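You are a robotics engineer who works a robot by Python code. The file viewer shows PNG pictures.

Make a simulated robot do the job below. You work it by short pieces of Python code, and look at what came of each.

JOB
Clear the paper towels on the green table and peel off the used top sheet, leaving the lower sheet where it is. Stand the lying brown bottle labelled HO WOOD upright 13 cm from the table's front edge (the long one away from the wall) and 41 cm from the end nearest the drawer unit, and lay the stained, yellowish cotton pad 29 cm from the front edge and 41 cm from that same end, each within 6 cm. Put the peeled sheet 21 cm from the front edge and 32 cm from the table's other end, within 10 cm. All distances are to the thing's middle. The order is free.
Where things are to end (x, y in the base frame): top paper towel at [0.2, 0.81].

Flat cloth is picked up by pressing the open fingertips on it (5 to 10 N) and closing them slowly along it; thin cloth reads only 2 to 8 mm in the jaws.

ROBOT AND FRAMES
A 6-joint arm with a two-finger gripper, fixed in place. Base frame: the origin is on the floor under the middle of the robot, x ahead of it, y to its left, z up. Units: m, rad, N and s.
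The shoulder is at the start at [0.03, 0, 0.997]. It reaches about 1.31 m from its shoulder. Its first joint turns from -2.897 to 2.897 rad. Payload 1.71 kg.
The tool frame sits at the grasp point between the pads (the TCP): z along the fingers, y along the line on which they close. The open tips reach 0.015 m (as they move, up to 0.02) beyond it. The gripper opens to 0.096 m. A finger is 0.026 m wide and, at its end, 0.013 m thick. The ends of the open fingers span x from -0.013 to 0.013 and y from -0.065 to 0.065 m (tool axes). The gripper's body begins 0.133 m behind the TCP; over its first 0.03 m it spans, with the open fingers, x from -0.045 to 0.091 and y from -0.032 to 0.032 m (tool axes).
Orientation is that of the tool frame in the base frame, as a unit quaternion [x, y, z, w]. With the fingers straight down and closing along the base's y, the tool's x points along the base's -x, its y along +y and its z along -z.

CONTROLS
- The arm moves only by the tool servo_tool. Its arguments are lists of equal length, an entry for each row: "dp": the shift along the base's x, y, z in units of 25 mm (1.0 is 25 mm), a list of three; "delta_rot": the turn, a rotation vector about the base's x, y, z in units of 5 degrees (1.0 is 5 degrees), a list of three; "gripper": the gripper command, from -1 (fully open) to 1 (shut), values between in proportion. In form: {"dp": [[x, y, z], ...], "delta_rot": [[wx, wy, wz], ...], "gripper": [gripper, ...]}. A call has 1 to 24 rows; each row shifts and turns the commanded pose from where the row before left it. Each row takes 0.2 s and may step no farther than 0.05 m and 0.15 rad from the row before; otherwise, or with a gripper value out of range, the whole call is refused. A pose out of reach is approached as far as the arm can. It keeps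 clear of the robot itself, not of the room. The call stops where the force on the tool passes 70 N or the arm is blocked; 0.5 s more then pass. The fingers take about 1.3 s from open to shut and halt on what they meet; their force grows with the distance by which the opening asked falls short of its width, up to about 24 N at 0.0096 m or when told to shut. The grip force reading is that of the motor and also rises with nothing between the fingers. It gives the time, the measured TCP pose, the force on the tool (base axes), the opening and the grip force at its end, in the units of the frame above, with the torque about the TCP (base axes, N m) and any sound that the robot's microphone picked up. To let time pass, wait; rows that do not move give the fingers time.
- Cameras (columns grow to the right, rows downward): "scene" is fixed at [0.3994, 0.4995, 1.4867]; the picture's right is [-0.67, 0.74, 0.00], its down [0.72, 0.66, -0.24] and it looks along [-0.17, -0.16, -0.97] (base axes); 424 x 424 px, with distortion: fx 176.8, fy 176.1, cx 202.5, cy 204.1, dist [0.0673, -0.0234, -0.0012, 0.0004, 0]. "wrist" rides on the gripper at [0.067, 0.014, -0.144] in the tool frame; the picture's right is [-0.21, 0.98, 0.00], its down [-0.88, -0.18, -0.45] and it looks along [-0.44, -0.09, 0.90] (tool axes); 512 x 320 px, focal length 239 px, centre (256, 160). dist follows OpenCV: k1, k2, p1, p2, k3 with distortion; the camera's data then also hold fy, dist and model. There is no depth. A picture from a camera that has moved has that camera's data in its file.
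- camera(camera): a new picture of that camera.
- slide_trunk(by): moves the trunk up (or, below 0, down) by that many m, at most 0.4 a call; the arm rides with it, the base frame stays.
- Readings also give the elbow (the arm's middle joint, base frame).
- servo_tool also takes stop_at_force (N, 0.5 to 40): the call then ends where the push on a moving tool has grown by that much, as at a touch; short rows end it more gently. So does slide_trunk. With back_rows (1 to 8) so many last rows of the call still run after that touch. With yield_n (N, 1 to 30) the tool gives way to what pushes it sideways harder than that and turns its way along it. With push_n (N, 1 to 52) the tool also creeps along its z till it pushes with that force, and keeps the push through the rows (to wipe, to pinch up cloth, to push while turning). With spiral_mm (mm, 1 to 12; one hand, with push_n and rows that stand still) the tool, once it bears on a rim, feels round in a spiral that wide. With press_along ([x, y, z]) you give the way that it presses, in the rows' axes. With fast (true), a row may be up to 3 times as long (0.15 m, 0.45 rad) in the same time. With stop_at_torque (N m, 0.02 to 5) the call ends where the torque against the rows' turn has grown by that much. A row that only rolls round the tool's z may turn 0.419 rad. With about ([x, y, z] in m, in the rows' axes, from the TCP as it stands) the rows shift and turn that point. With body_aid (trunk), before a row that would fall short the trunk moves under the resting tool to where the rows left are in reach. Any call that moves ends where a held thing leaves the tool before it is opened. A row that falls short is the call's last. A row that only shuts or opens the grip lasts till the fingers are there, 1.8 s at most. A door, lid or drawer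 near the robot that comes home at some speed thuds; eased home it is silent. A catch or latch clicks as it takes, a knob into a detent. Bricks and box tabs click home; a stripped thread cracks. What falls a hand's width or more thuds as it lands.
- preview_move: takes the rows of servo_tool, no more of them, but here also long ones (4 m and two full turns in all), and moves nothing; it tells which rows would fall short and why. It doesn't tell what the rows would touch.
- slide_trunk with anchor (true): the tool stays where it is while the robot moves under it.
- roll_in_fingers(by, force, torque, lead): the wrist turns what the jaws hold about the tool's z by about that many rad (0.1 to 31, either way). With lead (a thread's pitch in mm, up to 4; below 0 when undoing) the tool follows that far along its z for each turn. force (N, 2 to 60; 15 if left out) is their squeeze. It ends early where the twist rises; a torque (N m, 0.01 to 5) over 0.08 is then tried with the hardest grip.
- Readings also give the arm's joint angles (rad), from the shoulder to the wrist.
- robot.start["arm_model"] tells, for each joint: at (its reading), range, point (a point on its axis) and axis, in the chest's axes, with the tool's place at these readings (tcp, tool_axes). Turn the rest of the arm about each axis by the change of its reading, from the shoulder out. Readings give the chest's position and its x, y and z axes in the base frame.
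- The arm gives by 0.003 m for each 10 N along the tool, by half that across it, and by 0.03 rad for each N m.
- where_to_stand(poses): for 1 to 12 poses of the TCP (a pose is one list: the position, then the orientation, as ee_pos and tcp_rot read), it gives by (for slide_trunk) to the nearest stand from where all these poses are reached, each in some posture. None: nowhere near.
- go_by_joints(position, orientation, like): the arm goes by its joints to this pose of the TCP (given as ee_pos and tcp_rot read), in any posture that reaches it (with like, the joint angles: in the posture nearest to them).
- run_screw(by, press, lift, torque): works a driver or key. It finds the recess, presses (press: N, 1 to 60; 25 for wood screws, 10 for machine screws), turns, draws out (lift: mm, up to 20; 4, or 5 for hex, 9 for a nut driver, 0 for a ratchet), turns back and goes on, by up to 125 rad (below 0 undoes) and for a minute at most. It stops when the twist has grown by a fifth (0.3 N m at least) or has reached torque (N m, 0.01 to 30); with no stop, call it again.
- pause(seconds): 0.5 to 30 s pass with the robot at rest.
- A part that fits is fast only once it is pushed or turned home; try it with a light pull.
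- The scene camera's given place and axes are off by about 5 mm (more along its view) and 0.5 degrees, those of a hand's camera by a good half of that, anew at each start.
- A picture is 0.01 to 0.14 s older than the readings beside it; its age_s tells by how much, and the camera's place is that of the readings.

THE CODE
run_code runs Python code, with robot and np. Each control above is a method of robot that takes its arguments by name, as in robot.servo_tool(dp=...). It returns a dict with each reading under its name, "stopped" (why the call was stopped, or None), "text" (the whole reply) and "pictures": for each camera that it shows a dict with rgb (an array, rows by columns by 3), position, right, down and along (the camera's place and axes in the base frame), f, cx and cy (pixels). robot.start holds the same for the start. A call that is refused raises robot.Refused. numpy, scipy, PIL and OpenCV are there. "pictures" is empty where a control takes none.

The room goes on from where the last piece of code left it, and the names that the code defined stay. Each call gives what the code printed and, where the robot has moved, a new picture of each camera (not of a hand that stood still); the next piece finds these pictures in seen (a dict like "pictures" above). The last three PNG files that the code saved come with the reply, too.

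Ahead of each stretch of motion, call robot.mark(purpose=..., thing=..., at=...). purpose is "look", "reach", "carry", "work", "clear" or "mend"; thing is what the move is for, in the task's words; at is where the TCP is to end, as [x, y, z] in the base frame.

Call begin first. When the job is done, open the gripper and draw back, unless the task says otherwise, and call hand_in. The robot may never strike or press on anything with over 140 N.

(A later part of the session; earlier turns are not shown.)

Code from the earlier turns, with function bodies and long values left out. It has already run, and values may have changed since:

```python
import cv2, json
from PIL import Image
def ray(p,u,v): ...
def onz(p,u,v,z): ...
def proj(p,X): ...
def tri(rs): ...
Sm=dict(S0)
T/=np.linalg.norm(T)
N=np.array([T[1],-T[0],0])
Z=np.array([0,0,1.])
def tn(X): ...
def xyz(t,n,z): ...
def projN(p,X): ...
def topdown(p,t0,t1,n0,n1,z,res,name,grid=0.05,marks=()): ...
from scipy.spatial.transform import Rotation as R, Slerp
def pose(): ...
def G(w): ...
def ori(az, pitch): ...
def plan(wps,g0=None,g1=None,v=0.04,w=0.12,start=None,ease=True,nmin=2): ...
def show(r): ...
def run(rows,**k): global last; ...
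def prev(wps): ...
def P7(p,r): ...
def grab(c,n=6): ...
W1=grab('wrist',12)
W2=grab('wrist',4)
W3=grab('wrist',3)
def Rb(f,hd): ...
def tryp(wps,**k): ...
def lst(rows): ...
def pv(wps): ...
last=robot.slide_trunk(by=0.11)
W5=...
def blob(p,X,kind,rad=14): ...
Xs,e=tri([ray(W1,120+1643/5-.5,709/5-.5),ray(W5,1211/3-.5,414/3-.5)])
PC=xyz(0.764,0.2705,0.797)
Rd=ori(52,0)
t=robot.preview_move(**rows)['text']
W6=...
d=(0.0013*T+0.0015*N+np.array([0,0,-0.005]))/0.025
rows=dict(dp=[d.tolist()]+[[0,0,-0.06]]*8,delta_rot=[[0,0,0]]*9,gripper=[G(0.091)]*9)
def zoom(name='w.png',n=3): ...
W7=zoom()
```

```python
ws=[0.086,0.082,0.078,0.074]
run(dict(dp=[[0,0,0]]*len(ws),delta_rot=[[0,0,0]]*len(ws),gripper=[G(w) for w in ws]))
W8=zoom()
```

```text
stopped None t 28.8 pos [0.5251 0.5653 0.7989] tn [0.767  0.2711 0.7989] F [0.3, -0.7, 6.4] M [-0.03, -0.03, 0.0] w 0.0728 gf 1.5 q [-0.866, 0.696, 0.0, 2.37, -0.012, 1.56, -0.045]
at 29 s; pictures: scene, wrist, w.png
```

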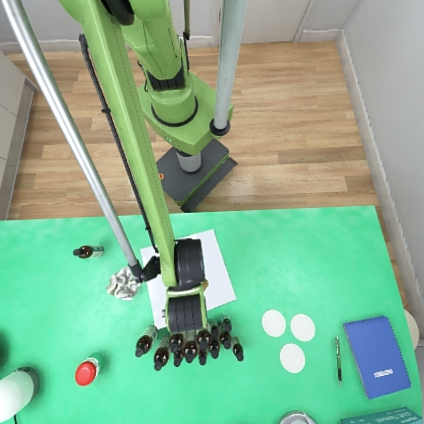

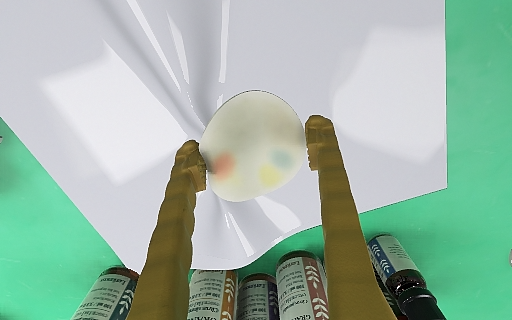

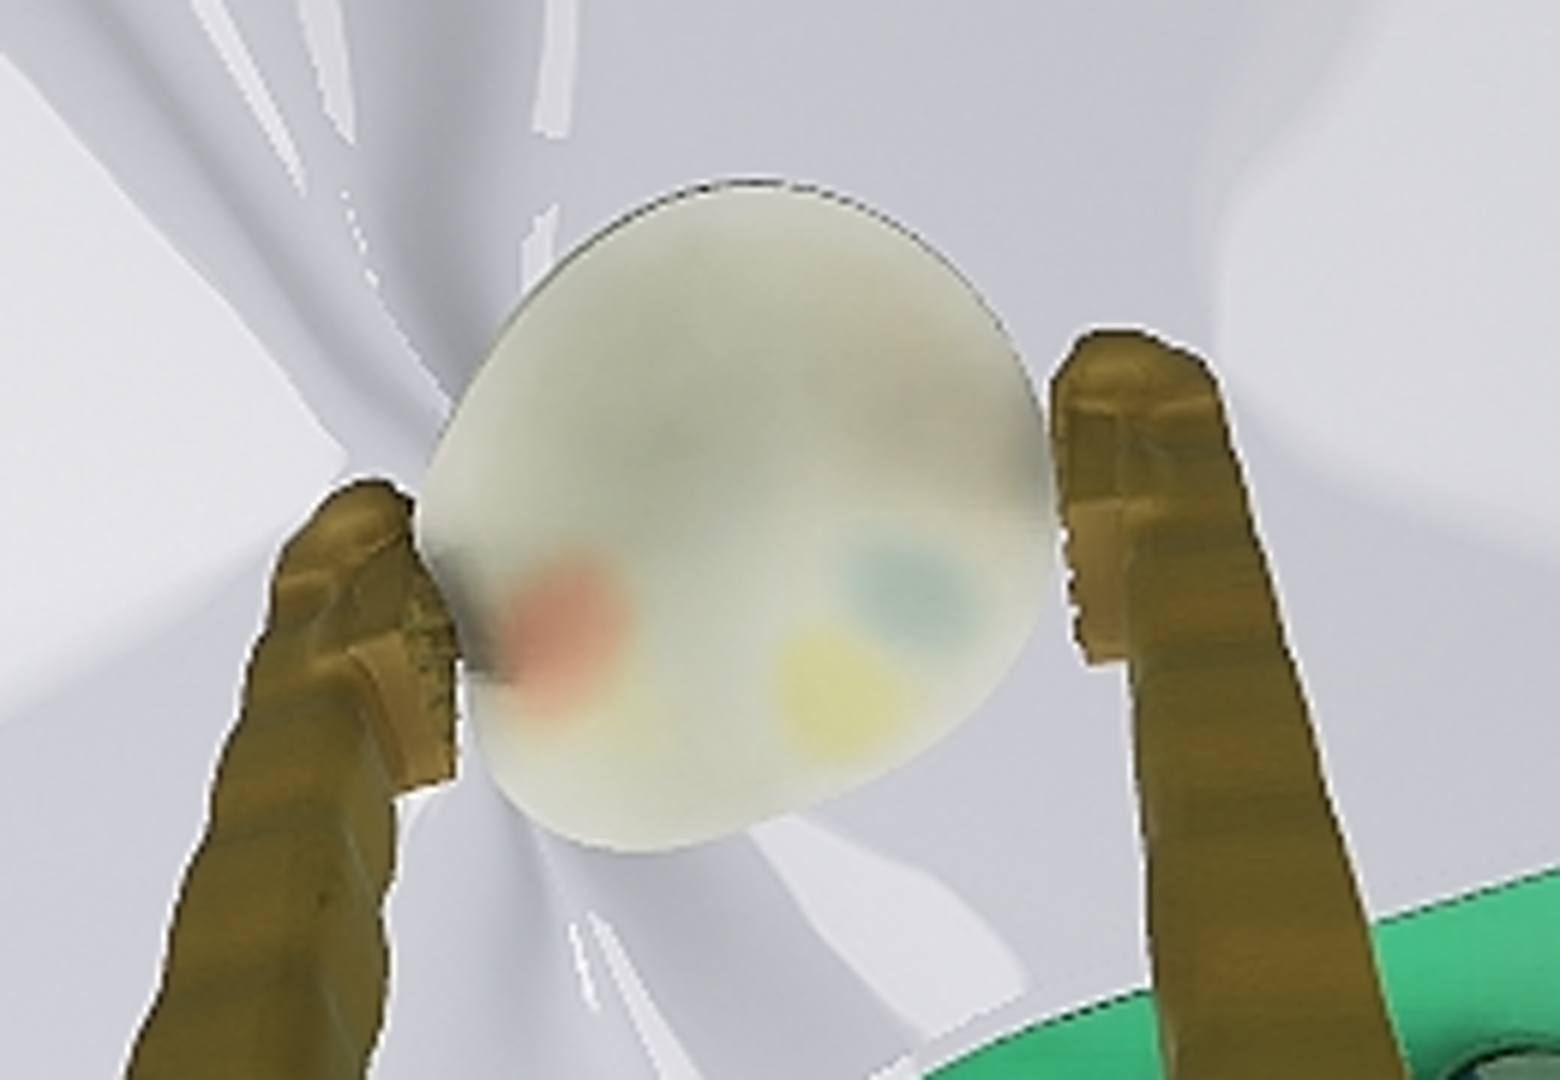

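```python
robot.mark(purpose='mend',thing='stained cotton pad',at=pose()[0].tolist())
ws=[0.078,0.083,0.088,0.092]
run(dict(dp=[[0,0,0]]*len(ws),delta_rot=[[0,0,0]]*len(ws),gripper=[G(w) for w in ws]))
W9=zoom()
# finger kinematics from earlier pictures
def camtool():
    p,r=pose();ri=r.inv()
    return dict(position=ri.apply(W9['position']-p),right=ri.apply(W9['right']),down=ri.apply(W9['down']),along=ri.apply(W9['along']),f=239.,cx=256.,cy=160.)
CT=camtool()
def up(p): return cv2.resize(p['m'][100:200,270:360].astype(np.float32),None,fx=10,fy=10,interpolation=cv2.INTER_CUBIC)
ref=up(W7);x0,y0=int((130+1140/6-270)*10),int((60+470/6-100)*10)
tm=ref[y0:y0+350,x0-20:x0+220]
for w,p in [(0.0945,W6),(0.0903,W7),(0.0728,W8),(0.0667,W1),(0.0636,W2),(0.0443,W3)]:
    res=cv2.matchTemplate(up(p),tm,cv2.TM_CCOEFF_NORMED);_,mx,_,l=cv2.minMaxLoc(res)
    u=130+1200/6+(l[0]-(x0-20))/10;v=60+560/6+(l[1]-y0)/10
    o,d=ray(CT,u,v);X=o+d*(0.012-o[0])/d[0];print(w,round(mx,2),u,v,X.round(4))
```

```text
stopped None t 31.1 pos [0.5256 0.5652 0.799 ] tn [0.7666 0.2713 0.799 ] F [-0.5, -0.3, 0.1] M [0.01, 0.02, 0.0] w 0.0926 gf 0.1 q [-0.864, 0.696, 0.0, 2.37, -0.009, 1.562, -0.047]
0.0945 0.99 332.9 153.13333333333333 [ 0.012   0.0373 -0.0434]
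0.0903 1.0 330.0 153.33333333333331 [ 0.012   0.0361 -0.0431]
0.0728 0.96 317.8 154.4333333333333 [ 0.012   0.0306 -0.0419]
0.0667 0.92 313.6 155.0333333333333 [ 0.012   0.0287 -0.0417]
0.0636 0.88 311.6 155.23333333333332 [ 0.012   0.0278 -0.0415]
0.0443 0.78 310.3 180.0333333333333 [ 0.012   0.0228 -0.0627]
at 31 s; pictures: scene, wrist, w.png
```

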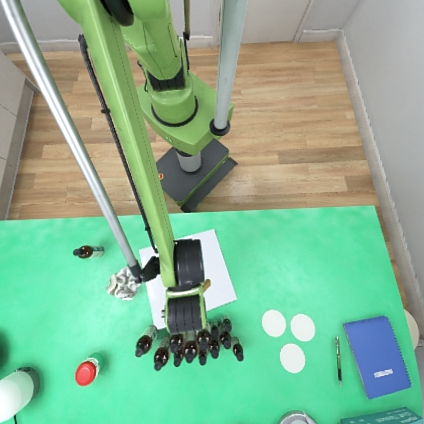

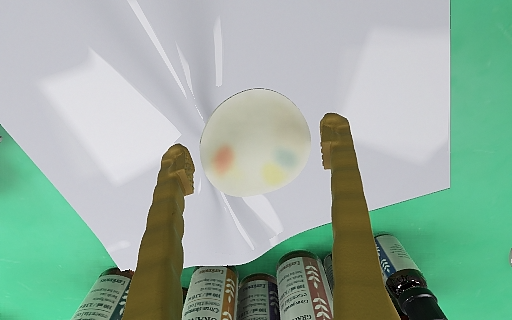

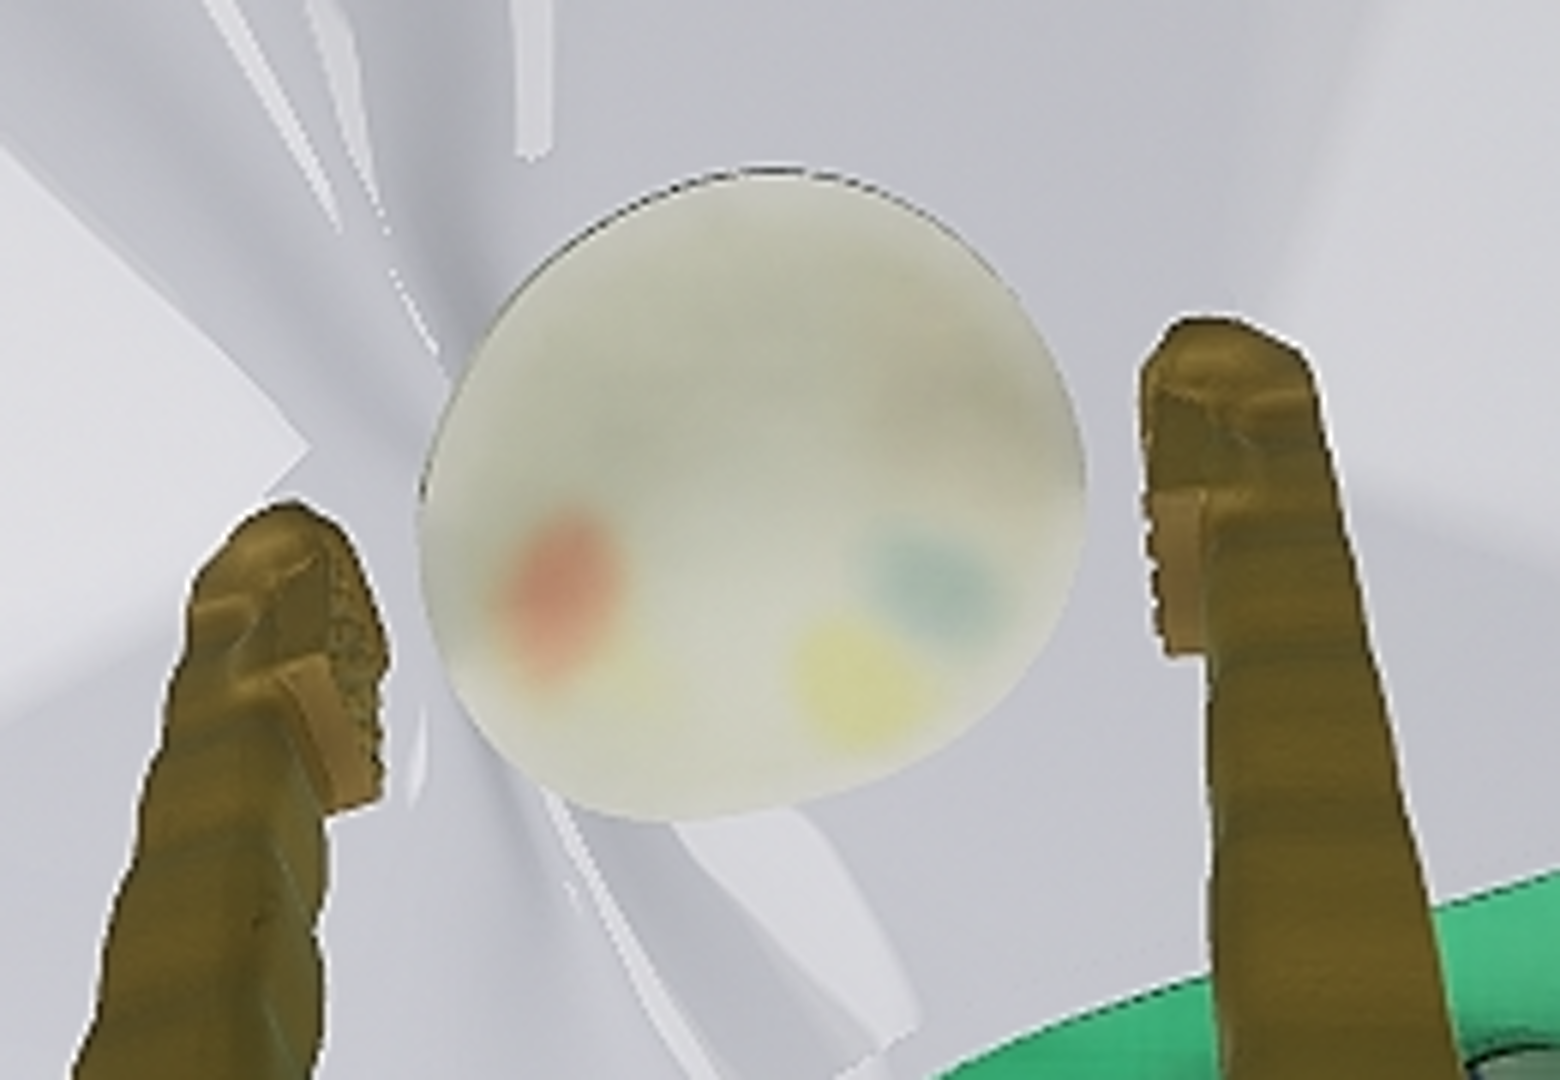

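```python
W9=grab('wrist',8);S9=grab('scene',8)
a=topdown(W7,0.54,0.96,0.14,0.44,0.781,0.0004,'td.png',0.02);b=topdown(W9,0.54,0.96,0.14,0.44,0.781,0.0004,'td.png',0.02);c=topdown(W8,0.54,0.96,0.14,0.44,0.781,0.0004,'td2.png',0.02)
Image.fromarray(np.vstack([a,b])).save('td.png')
a=topdown(Sm,0.5,0.96,0.04,0.44,0.781,0.0006,'sc.png',0.05);b=topdown(S9,0.5,0.96,0.04,0.44,0.781,0.0006,'sc.png',0.05)
Image.fromarray(np.hstack([a,b])).save('sc.png')
```

```text
at 31 s; pictures: td2.png, td.png, sc.png
```

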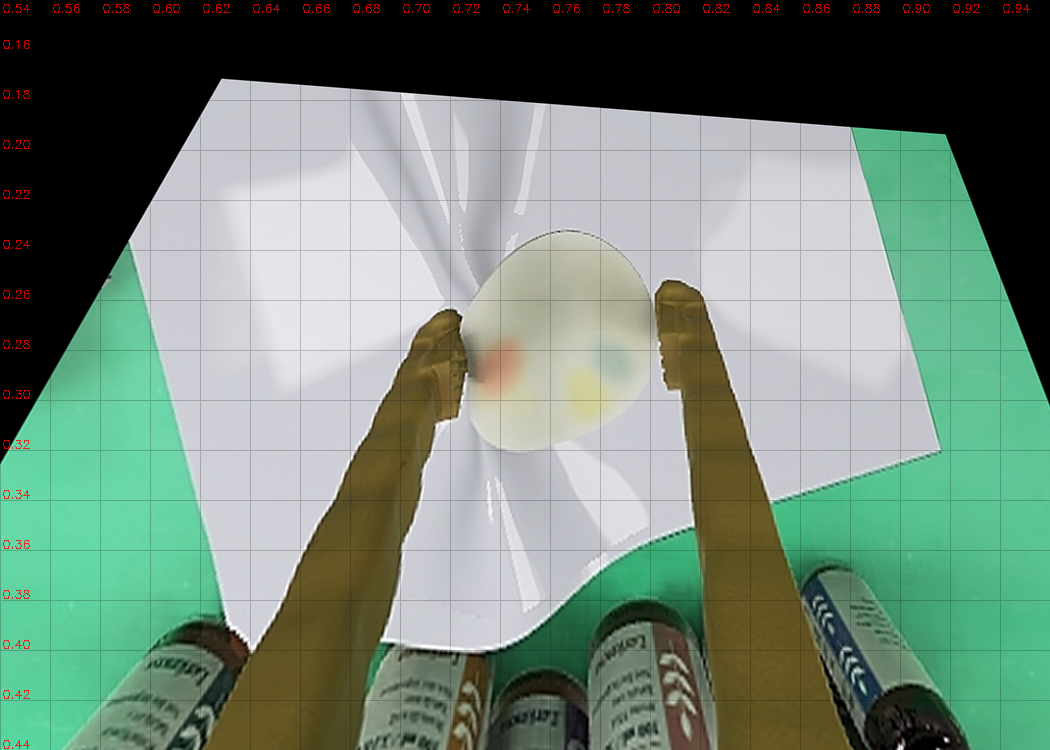

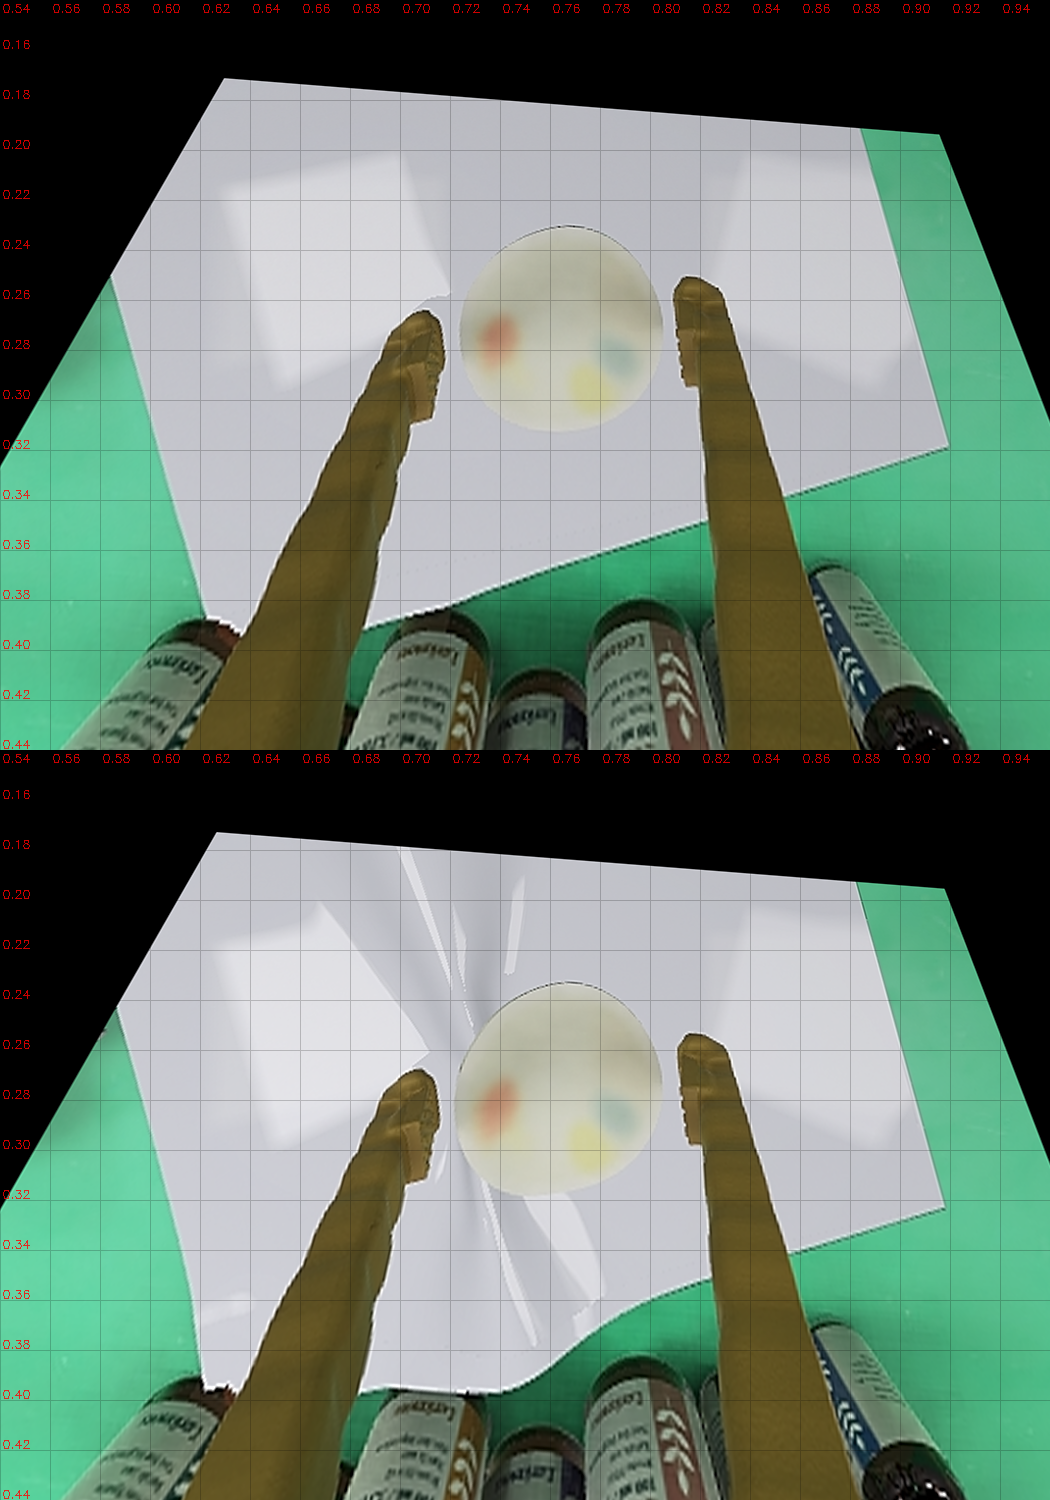

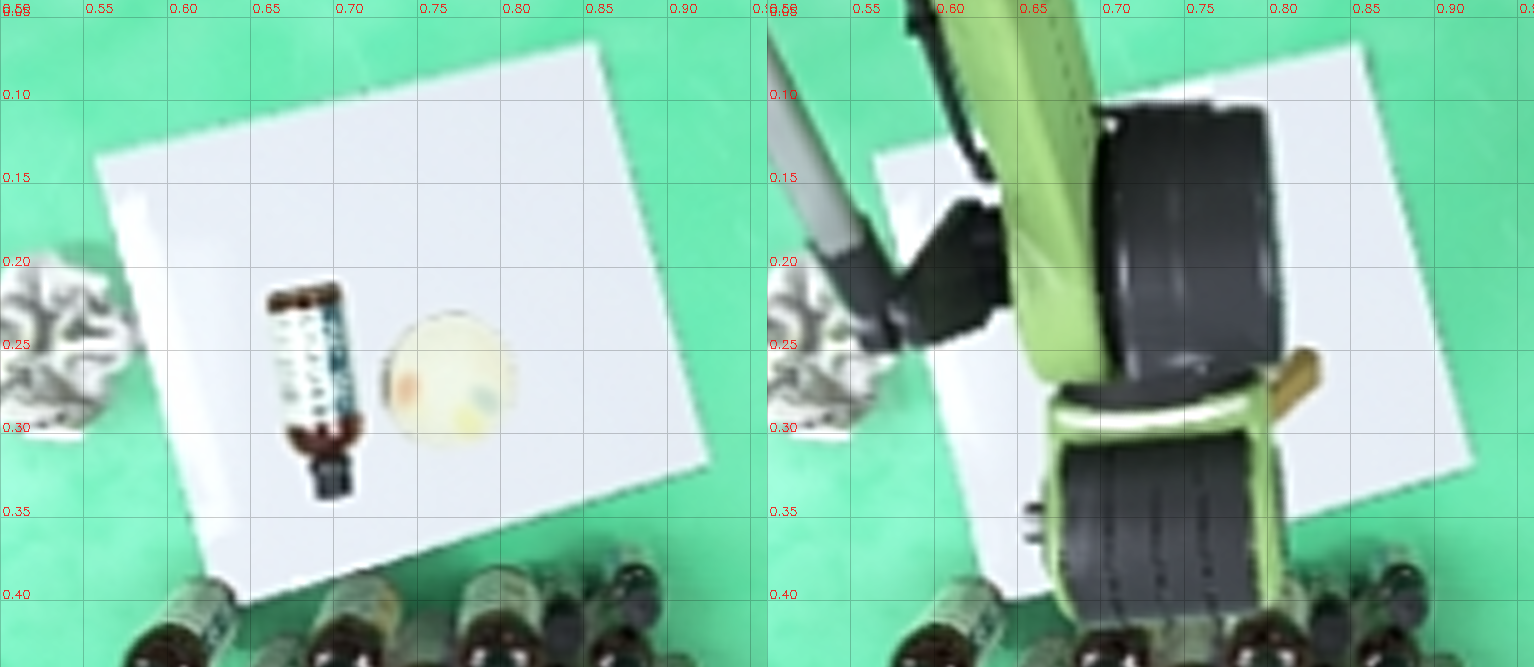

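```python
def shift(a,b,x0,y0,x1,y1):
    A_=cv2.cvtColor(a['m'].astype(np.float32),cv2.COLOR_RGB2GRAY);B_=cv2.cvtColor(b['m'].astype(np.float32),cv2.COLOR_RGB2GRAY)
    k=8;A_=cv2.resize(A_,None,fx=k,fy=k,interpolation=cv2.INTER_CUBIC);B_=cv2.resize(B_,None,fx=k,fy=k,interpolation=cv2.INTER_CUBIC)
    m=16;ya=max(0,y0-m);xa=max(0,x0-m)
    res=cv2.matchTemplate(B_[ya*k:(y1+m)*k,xa*k:(x1+m)*k],A_[y0*k:y1*k,x0*k:x1*k],cv2.TM_CCOEFF_NORMED);_,mx,_,l=cv2.minMaxLoc(res)
    return (round(l[0]/k+xa-x0,2),round(l[1]/k+ya-y0,2),round(mx,2))
for nm,b in [('W6',W6),('W7',W7),('W8',W8),('W9',W9)]:
    print(nm,b['position'],[shift(W7,b,*bx) for bx in [(278,250,318,280),(284,285,320,310),(378,232,410,262),(392,268,425,300),(238,272,276,300)]])
for X in [xyz(0.80,0.385,0.79),xyz(0.87,0.38,0.85)]:
    print([ (proj(b,X)-proj(W7,X)).round(2) for b in (W6,W8,W9)])
```

```text
W6 [0.4738 0.5178 0.95  ] [(-0.62, -6.62, 0.84), (-1.0, -8.88, 0.73), (-4.12, -6.5, 0.67), (-5.75, -8.75, 0.78), (1.12, -7.0, 0.86)]
W7 [0.4752 0.5189 0.941 ] [(0.0, 0.0, 1.0), (0.0, 0.0, 1.0), (0.0, 0.0, 1.0), (0.0, 0.0, 1.0), (0.0, 0.0, 1.0)]
W8 [0.4741 0.5209 0.9429] [(-1.62, -1.25, 0.96), (-1.88, -1.88, 0.92), (-1.88, -1.0, 0.96), (-2.5, -1.12, 0.89), (-1.12, -1.5, 0.94)]
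W9 [0.4769 0.5207 0.9438] [(-1.0, -1.38, 0.96), (-1.12, -1.88, 0.93), (-1.38, -1.12, 0.89), (-1.62, -1.88, 0.9), (-0.88, -1.25, 0.95)]
[array([-1.58, -6.51]), array([-2.41, -1.49]), array([-0.46, -3.62])]
[array([ -8.73, -11.79]), array([-4.41, -1.89]), array([-1.52, -5.26])]
at 31 s; pictures: none, as the robot has not moved
```

```python
p,r=pose();Xt,Yt,Zt=Rd.as_matrix().T
tiltv=np.cross(Yt,Z)*0.024   # raises the +y finger
print(R.from_rotvec(tiltv).apply(Yt))
robot.mark(purpose='mend',thing='top paper towel',at=(p-0.007*Yt).tolist())
O=[0,0,0]
run(dict(dp=[[0,0,-0.0016/0.025],O]+[(-Yt*0.0024/0.025).tolist()]*3+[O,O],delta_rot=[(tiltv/np.radians(5)).tolist()]+[O]*6,gripper=[G(0.092)]*7))
print(pose()[1].as_matrix().round(4))
W10=zoom(n=6)
```

```text
[-0.78778382  0.61548417  0.0239977 ]
stopped None t 32.6 pos [0.5318 0.5598 0.7982] tn [0.7584 0.2719 0.7982] F [-1.3, 1.1, 5.3] M [-0.17, -0.17, -0.06] w 0.0926 gf 0.2 q [-0.85, 0.696, 0.0, 2.374, 0.009, 1.56, -0.061]
[[-0.6114 -0.7912 -0.0133]
 [-0.7913  0.6113  0.0135]
 [-0.0025  0.0188 -0.9998]]
at 33 s; pictures: scene, wrist, w.png
```

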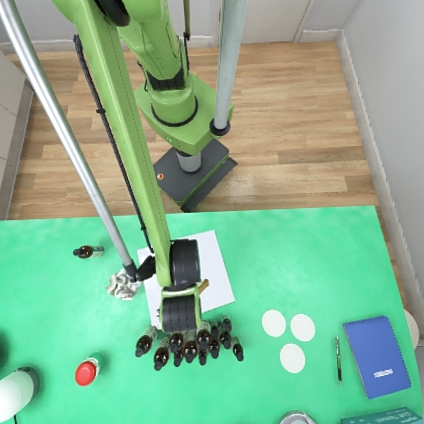

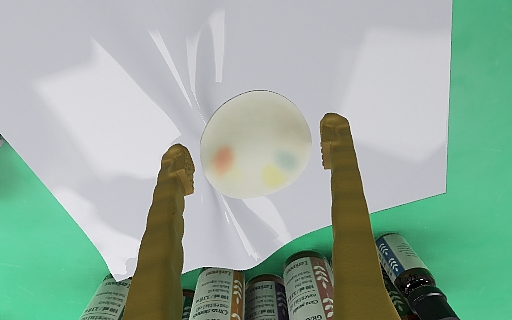

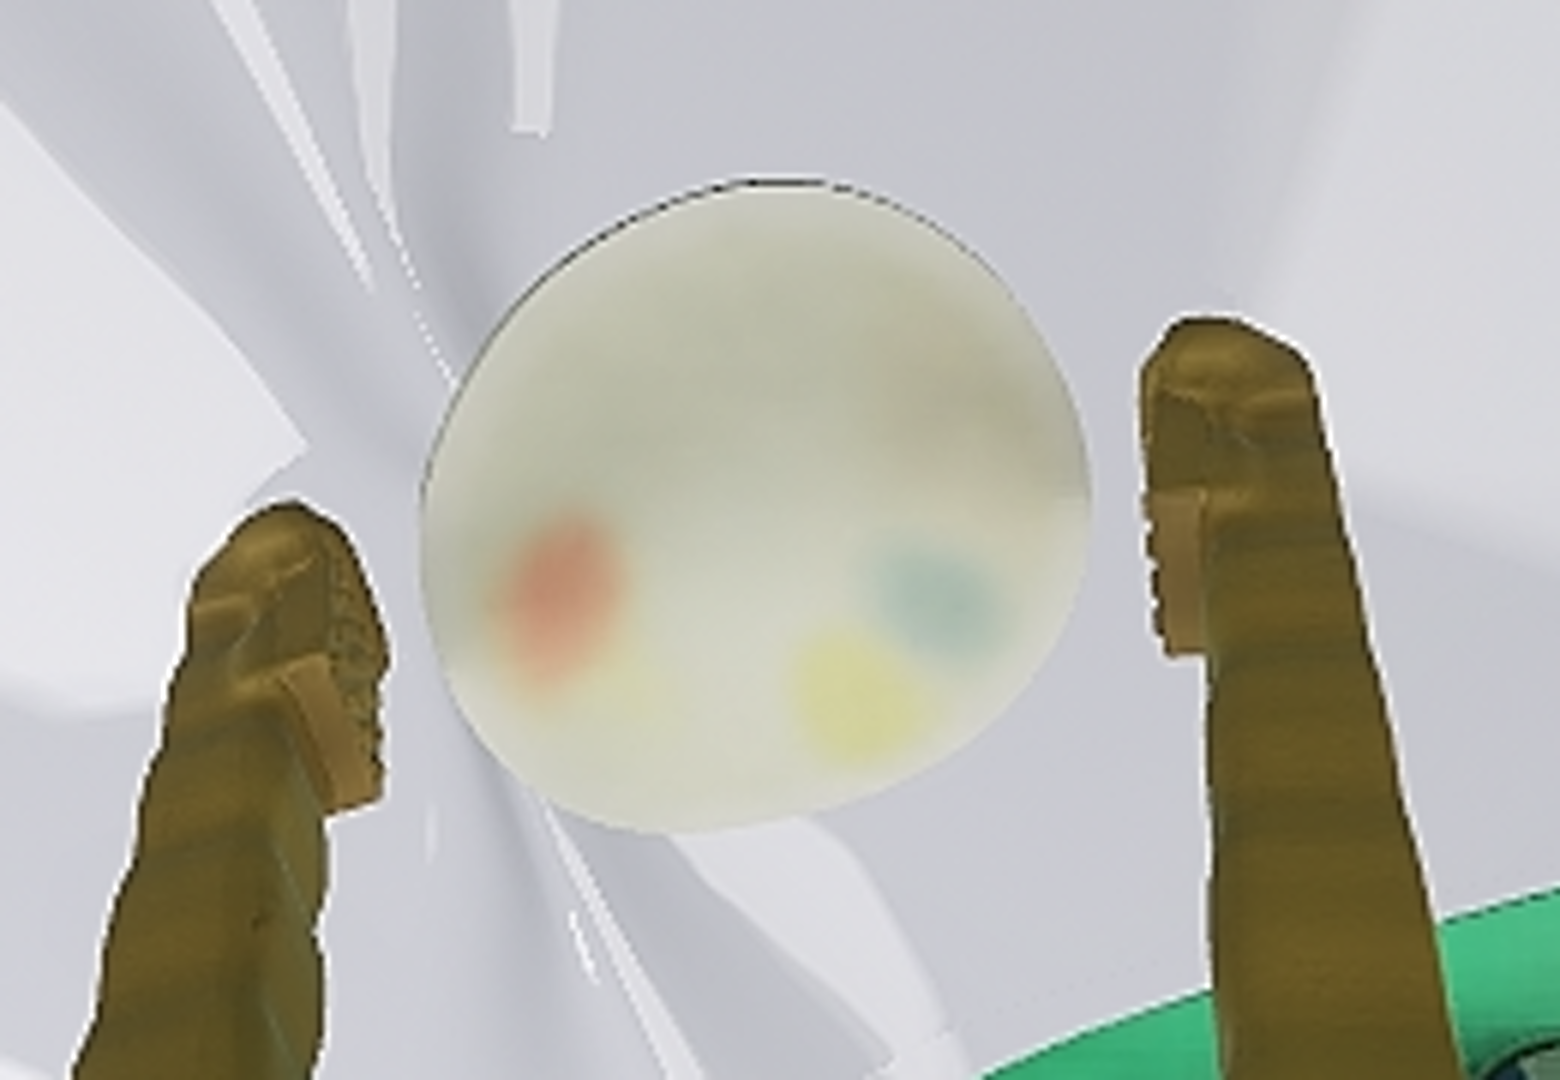

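```python
p,r=pose()
robot.mark(purpose='reach',thing='stained cotton pad',at=(p-0.04*Yt+[0,0,0.015]).tolist())
ws=[0.088,0.084,0.080,0.076,0.072,0.068]
rows=dict(dp=[(-Yt*0.002/0.025+np.array([0,0,0.0003/0.025])).tolist()]*len(ws),delta_rot=[(-tiltv/0.024*0.004/np.radians(5)).tolist()]+[O]*(len(ws)-1),gripper=[G(w) for w in ws])
run(rows,push_n=2)
print(pose()[1].as_matrix().round(4))
W11=zoom(n=6)
a=topdown(W10,0.54,0.96,0.14,0.44,0.781,0.0004,'td.png',0.02);b=topdown(W11,0.54,0.96,0.14,0.44,0.781,0.0004,'td.png',0.02)
Image.fromarray(np.vstack([a,b])).save('td.png')
```

```text
stopped None t 34.3 pos [0.5407 0.5526 0.7995] tn [0.747  0.2732 0.7995] F [-0.9, 0.6, 3.1] M [-0.04, -0.06, 0.02] w 0.0676 gf 0.1 q [-0.833, 0.695, 0.0, 2.367, 0.01, 1.559, -0.077]
[[-0.6143 -0.7889 -0.0177]
 [-0.7891  0.614   0.0181]
 [-0.0034  0.0251 -0.9997]]
at 34 s; pictures: scene, wrist, w.png, td.png
```

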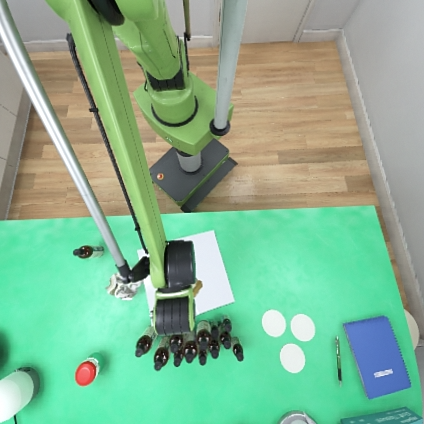

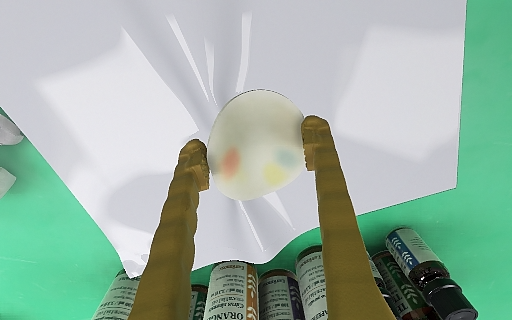

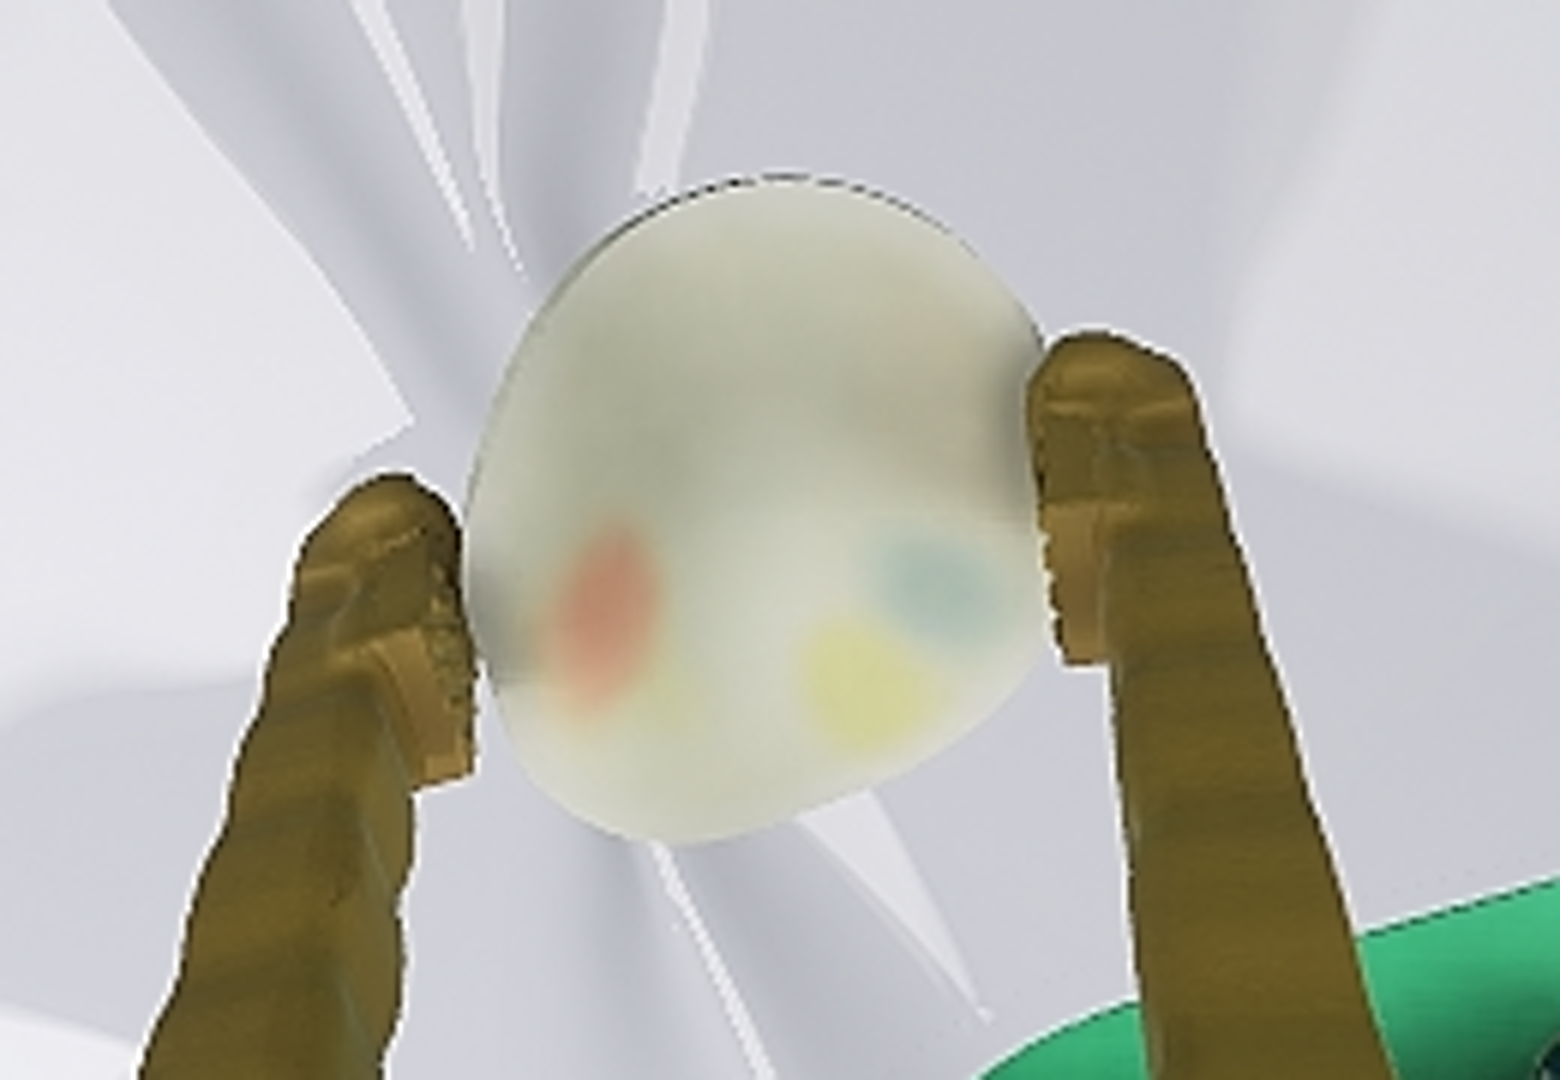

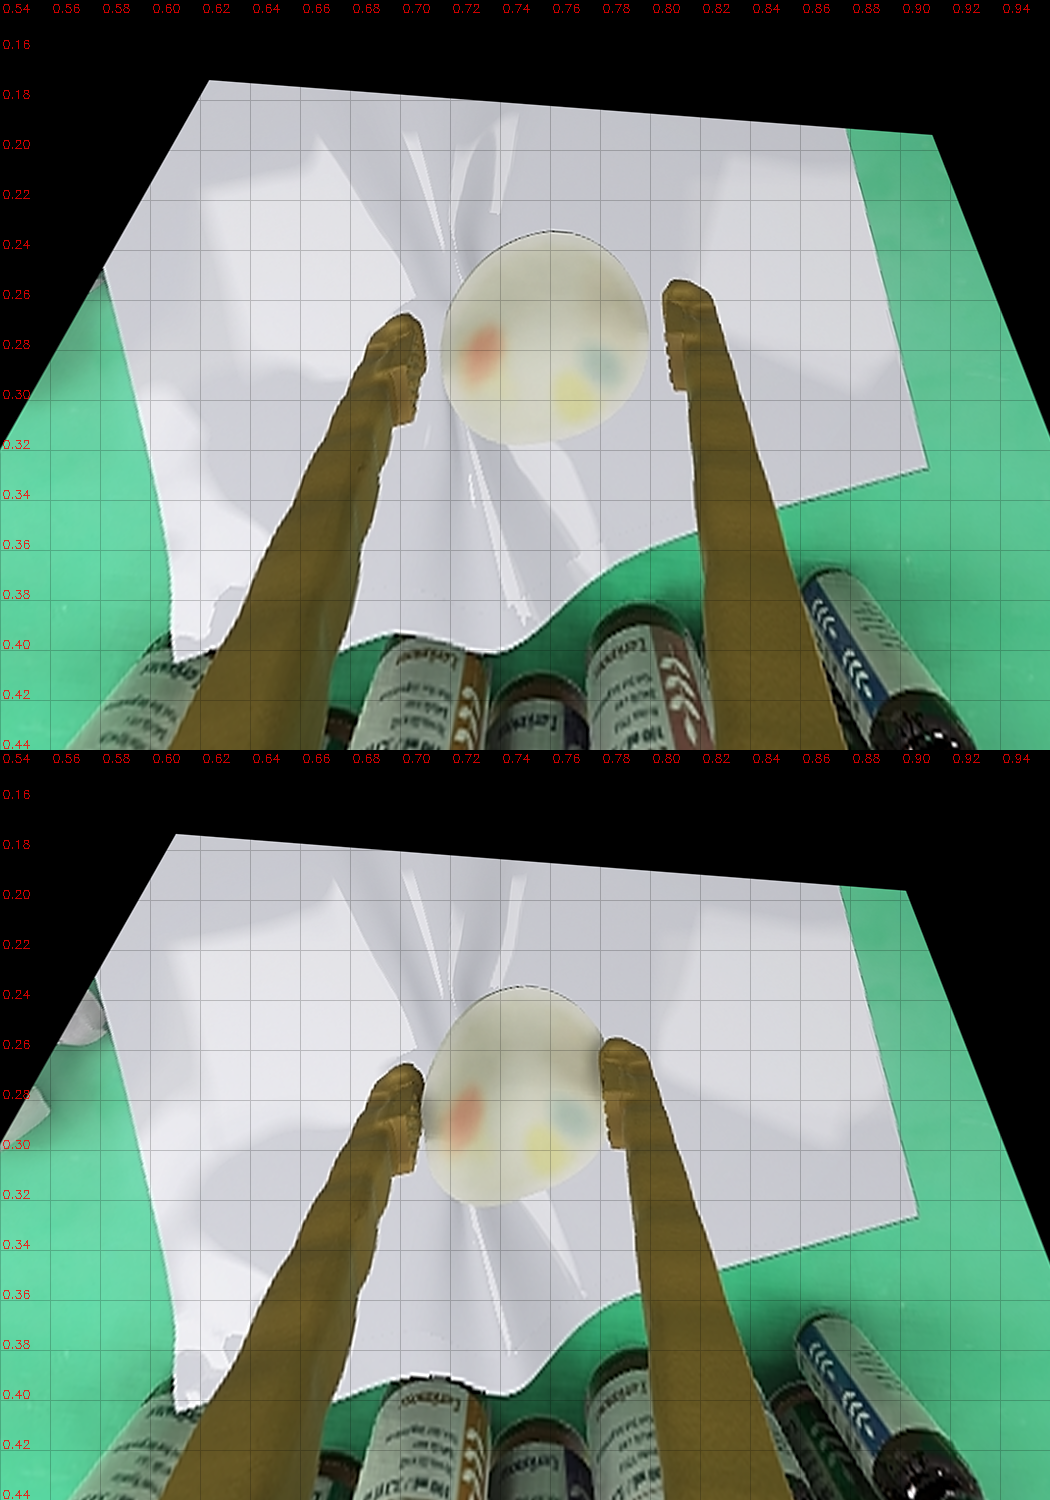

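```python
ws=[0.064,0.060,0.056,0.052,0.048]
rows=dict(dp=[(-Yt*0.0017/0.025+np.array([0,0,0.0003/0.025])).tolist()]*len(ws),delta_rot=[O]*len(ws),gripper=[G(w) for w in ws])
run(rows,push_n=1.5)
print(pose()[1].as_matrix().round(4))
W12=zoom(n=6)
topdown(W12,0.54,0.96,0.14,0.44,0.781,0.0004,'td.png',0.02);
```

```text
stopped None t 36.0 pos [0.5477 0.5477 0.8006] tn [0.7386 0.2747 0.8006] F [-2.3, 0.2, 3.1] M [0.0, 0.0, 0.02] w 0.0475 gf 0.0 q [-0.824, 0.693, 0.0, 2.365, 0.009, 1.56, -0.086]
[[-0.6142 -0.789  -0.0133]
 [-0.7891  0.6141  0.0135]
 [-0.0025  0.0188 -0.9998]]
at 36 s; pictures: scene, wrist, w.png, td.png
```

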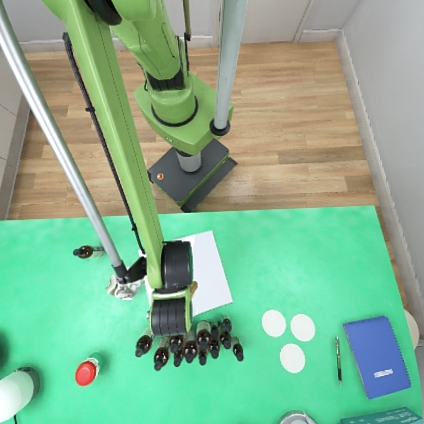

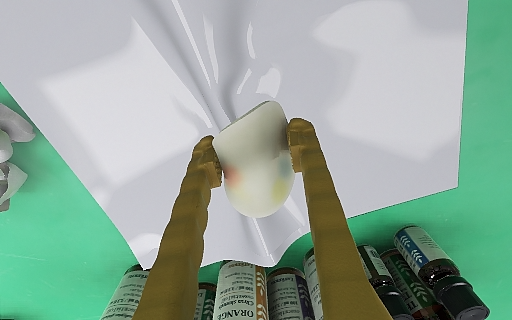

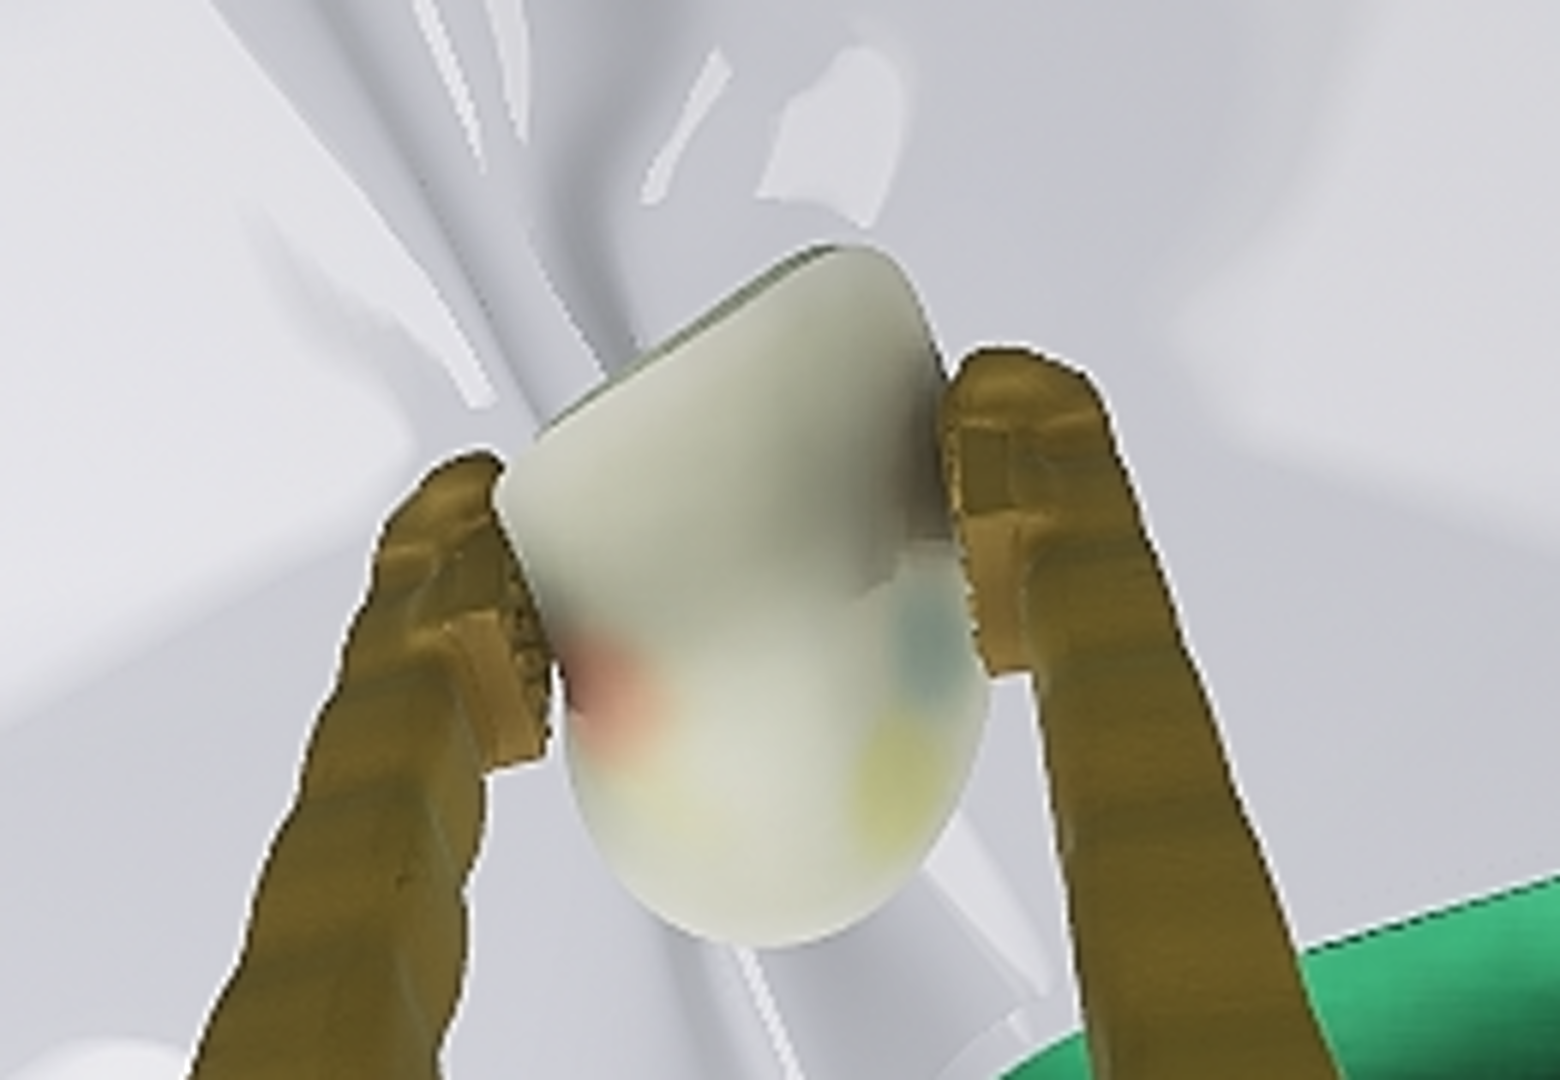

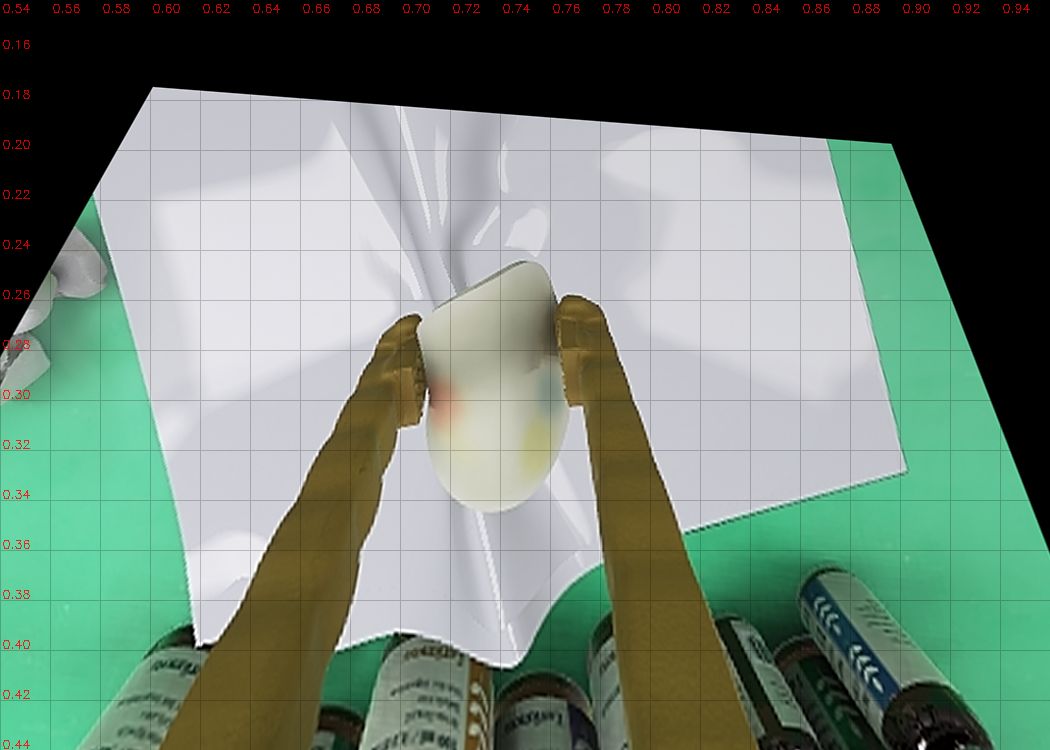

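```python
ws=[0.044,0.040,0.036,0.032,0.032]
dz=[0.002,0.002,0.003,0.003,0.004]
rows=dict(dp=[(-Yt*0.0008/0.025+np.array([0,0,z/0.025])).tolist() for z in dz],delta_rot=[O]*len(ws),gripper=[G(w) for w in ws])
run(rows)
W13=zoom(n=6)
topdown(W13,0.54,0.96,0.14,0.44,0.781,0.0004,'td.png',0.02);
```

```text
stopped None t 37.6 pos [0.5507 0.5456 0.8146] tn [0.735  0.2754 0.8146] F [1.0, 0.1, -0.2] M [0.02, -0.01, 0.03] w 0.0317 gf 0.0 q [-0.817, 0.675, 0.0, 2.34, 0.01, 1.562, -0.093]
at 38 s; pictures: scene, wrist, w.png, td.png
```

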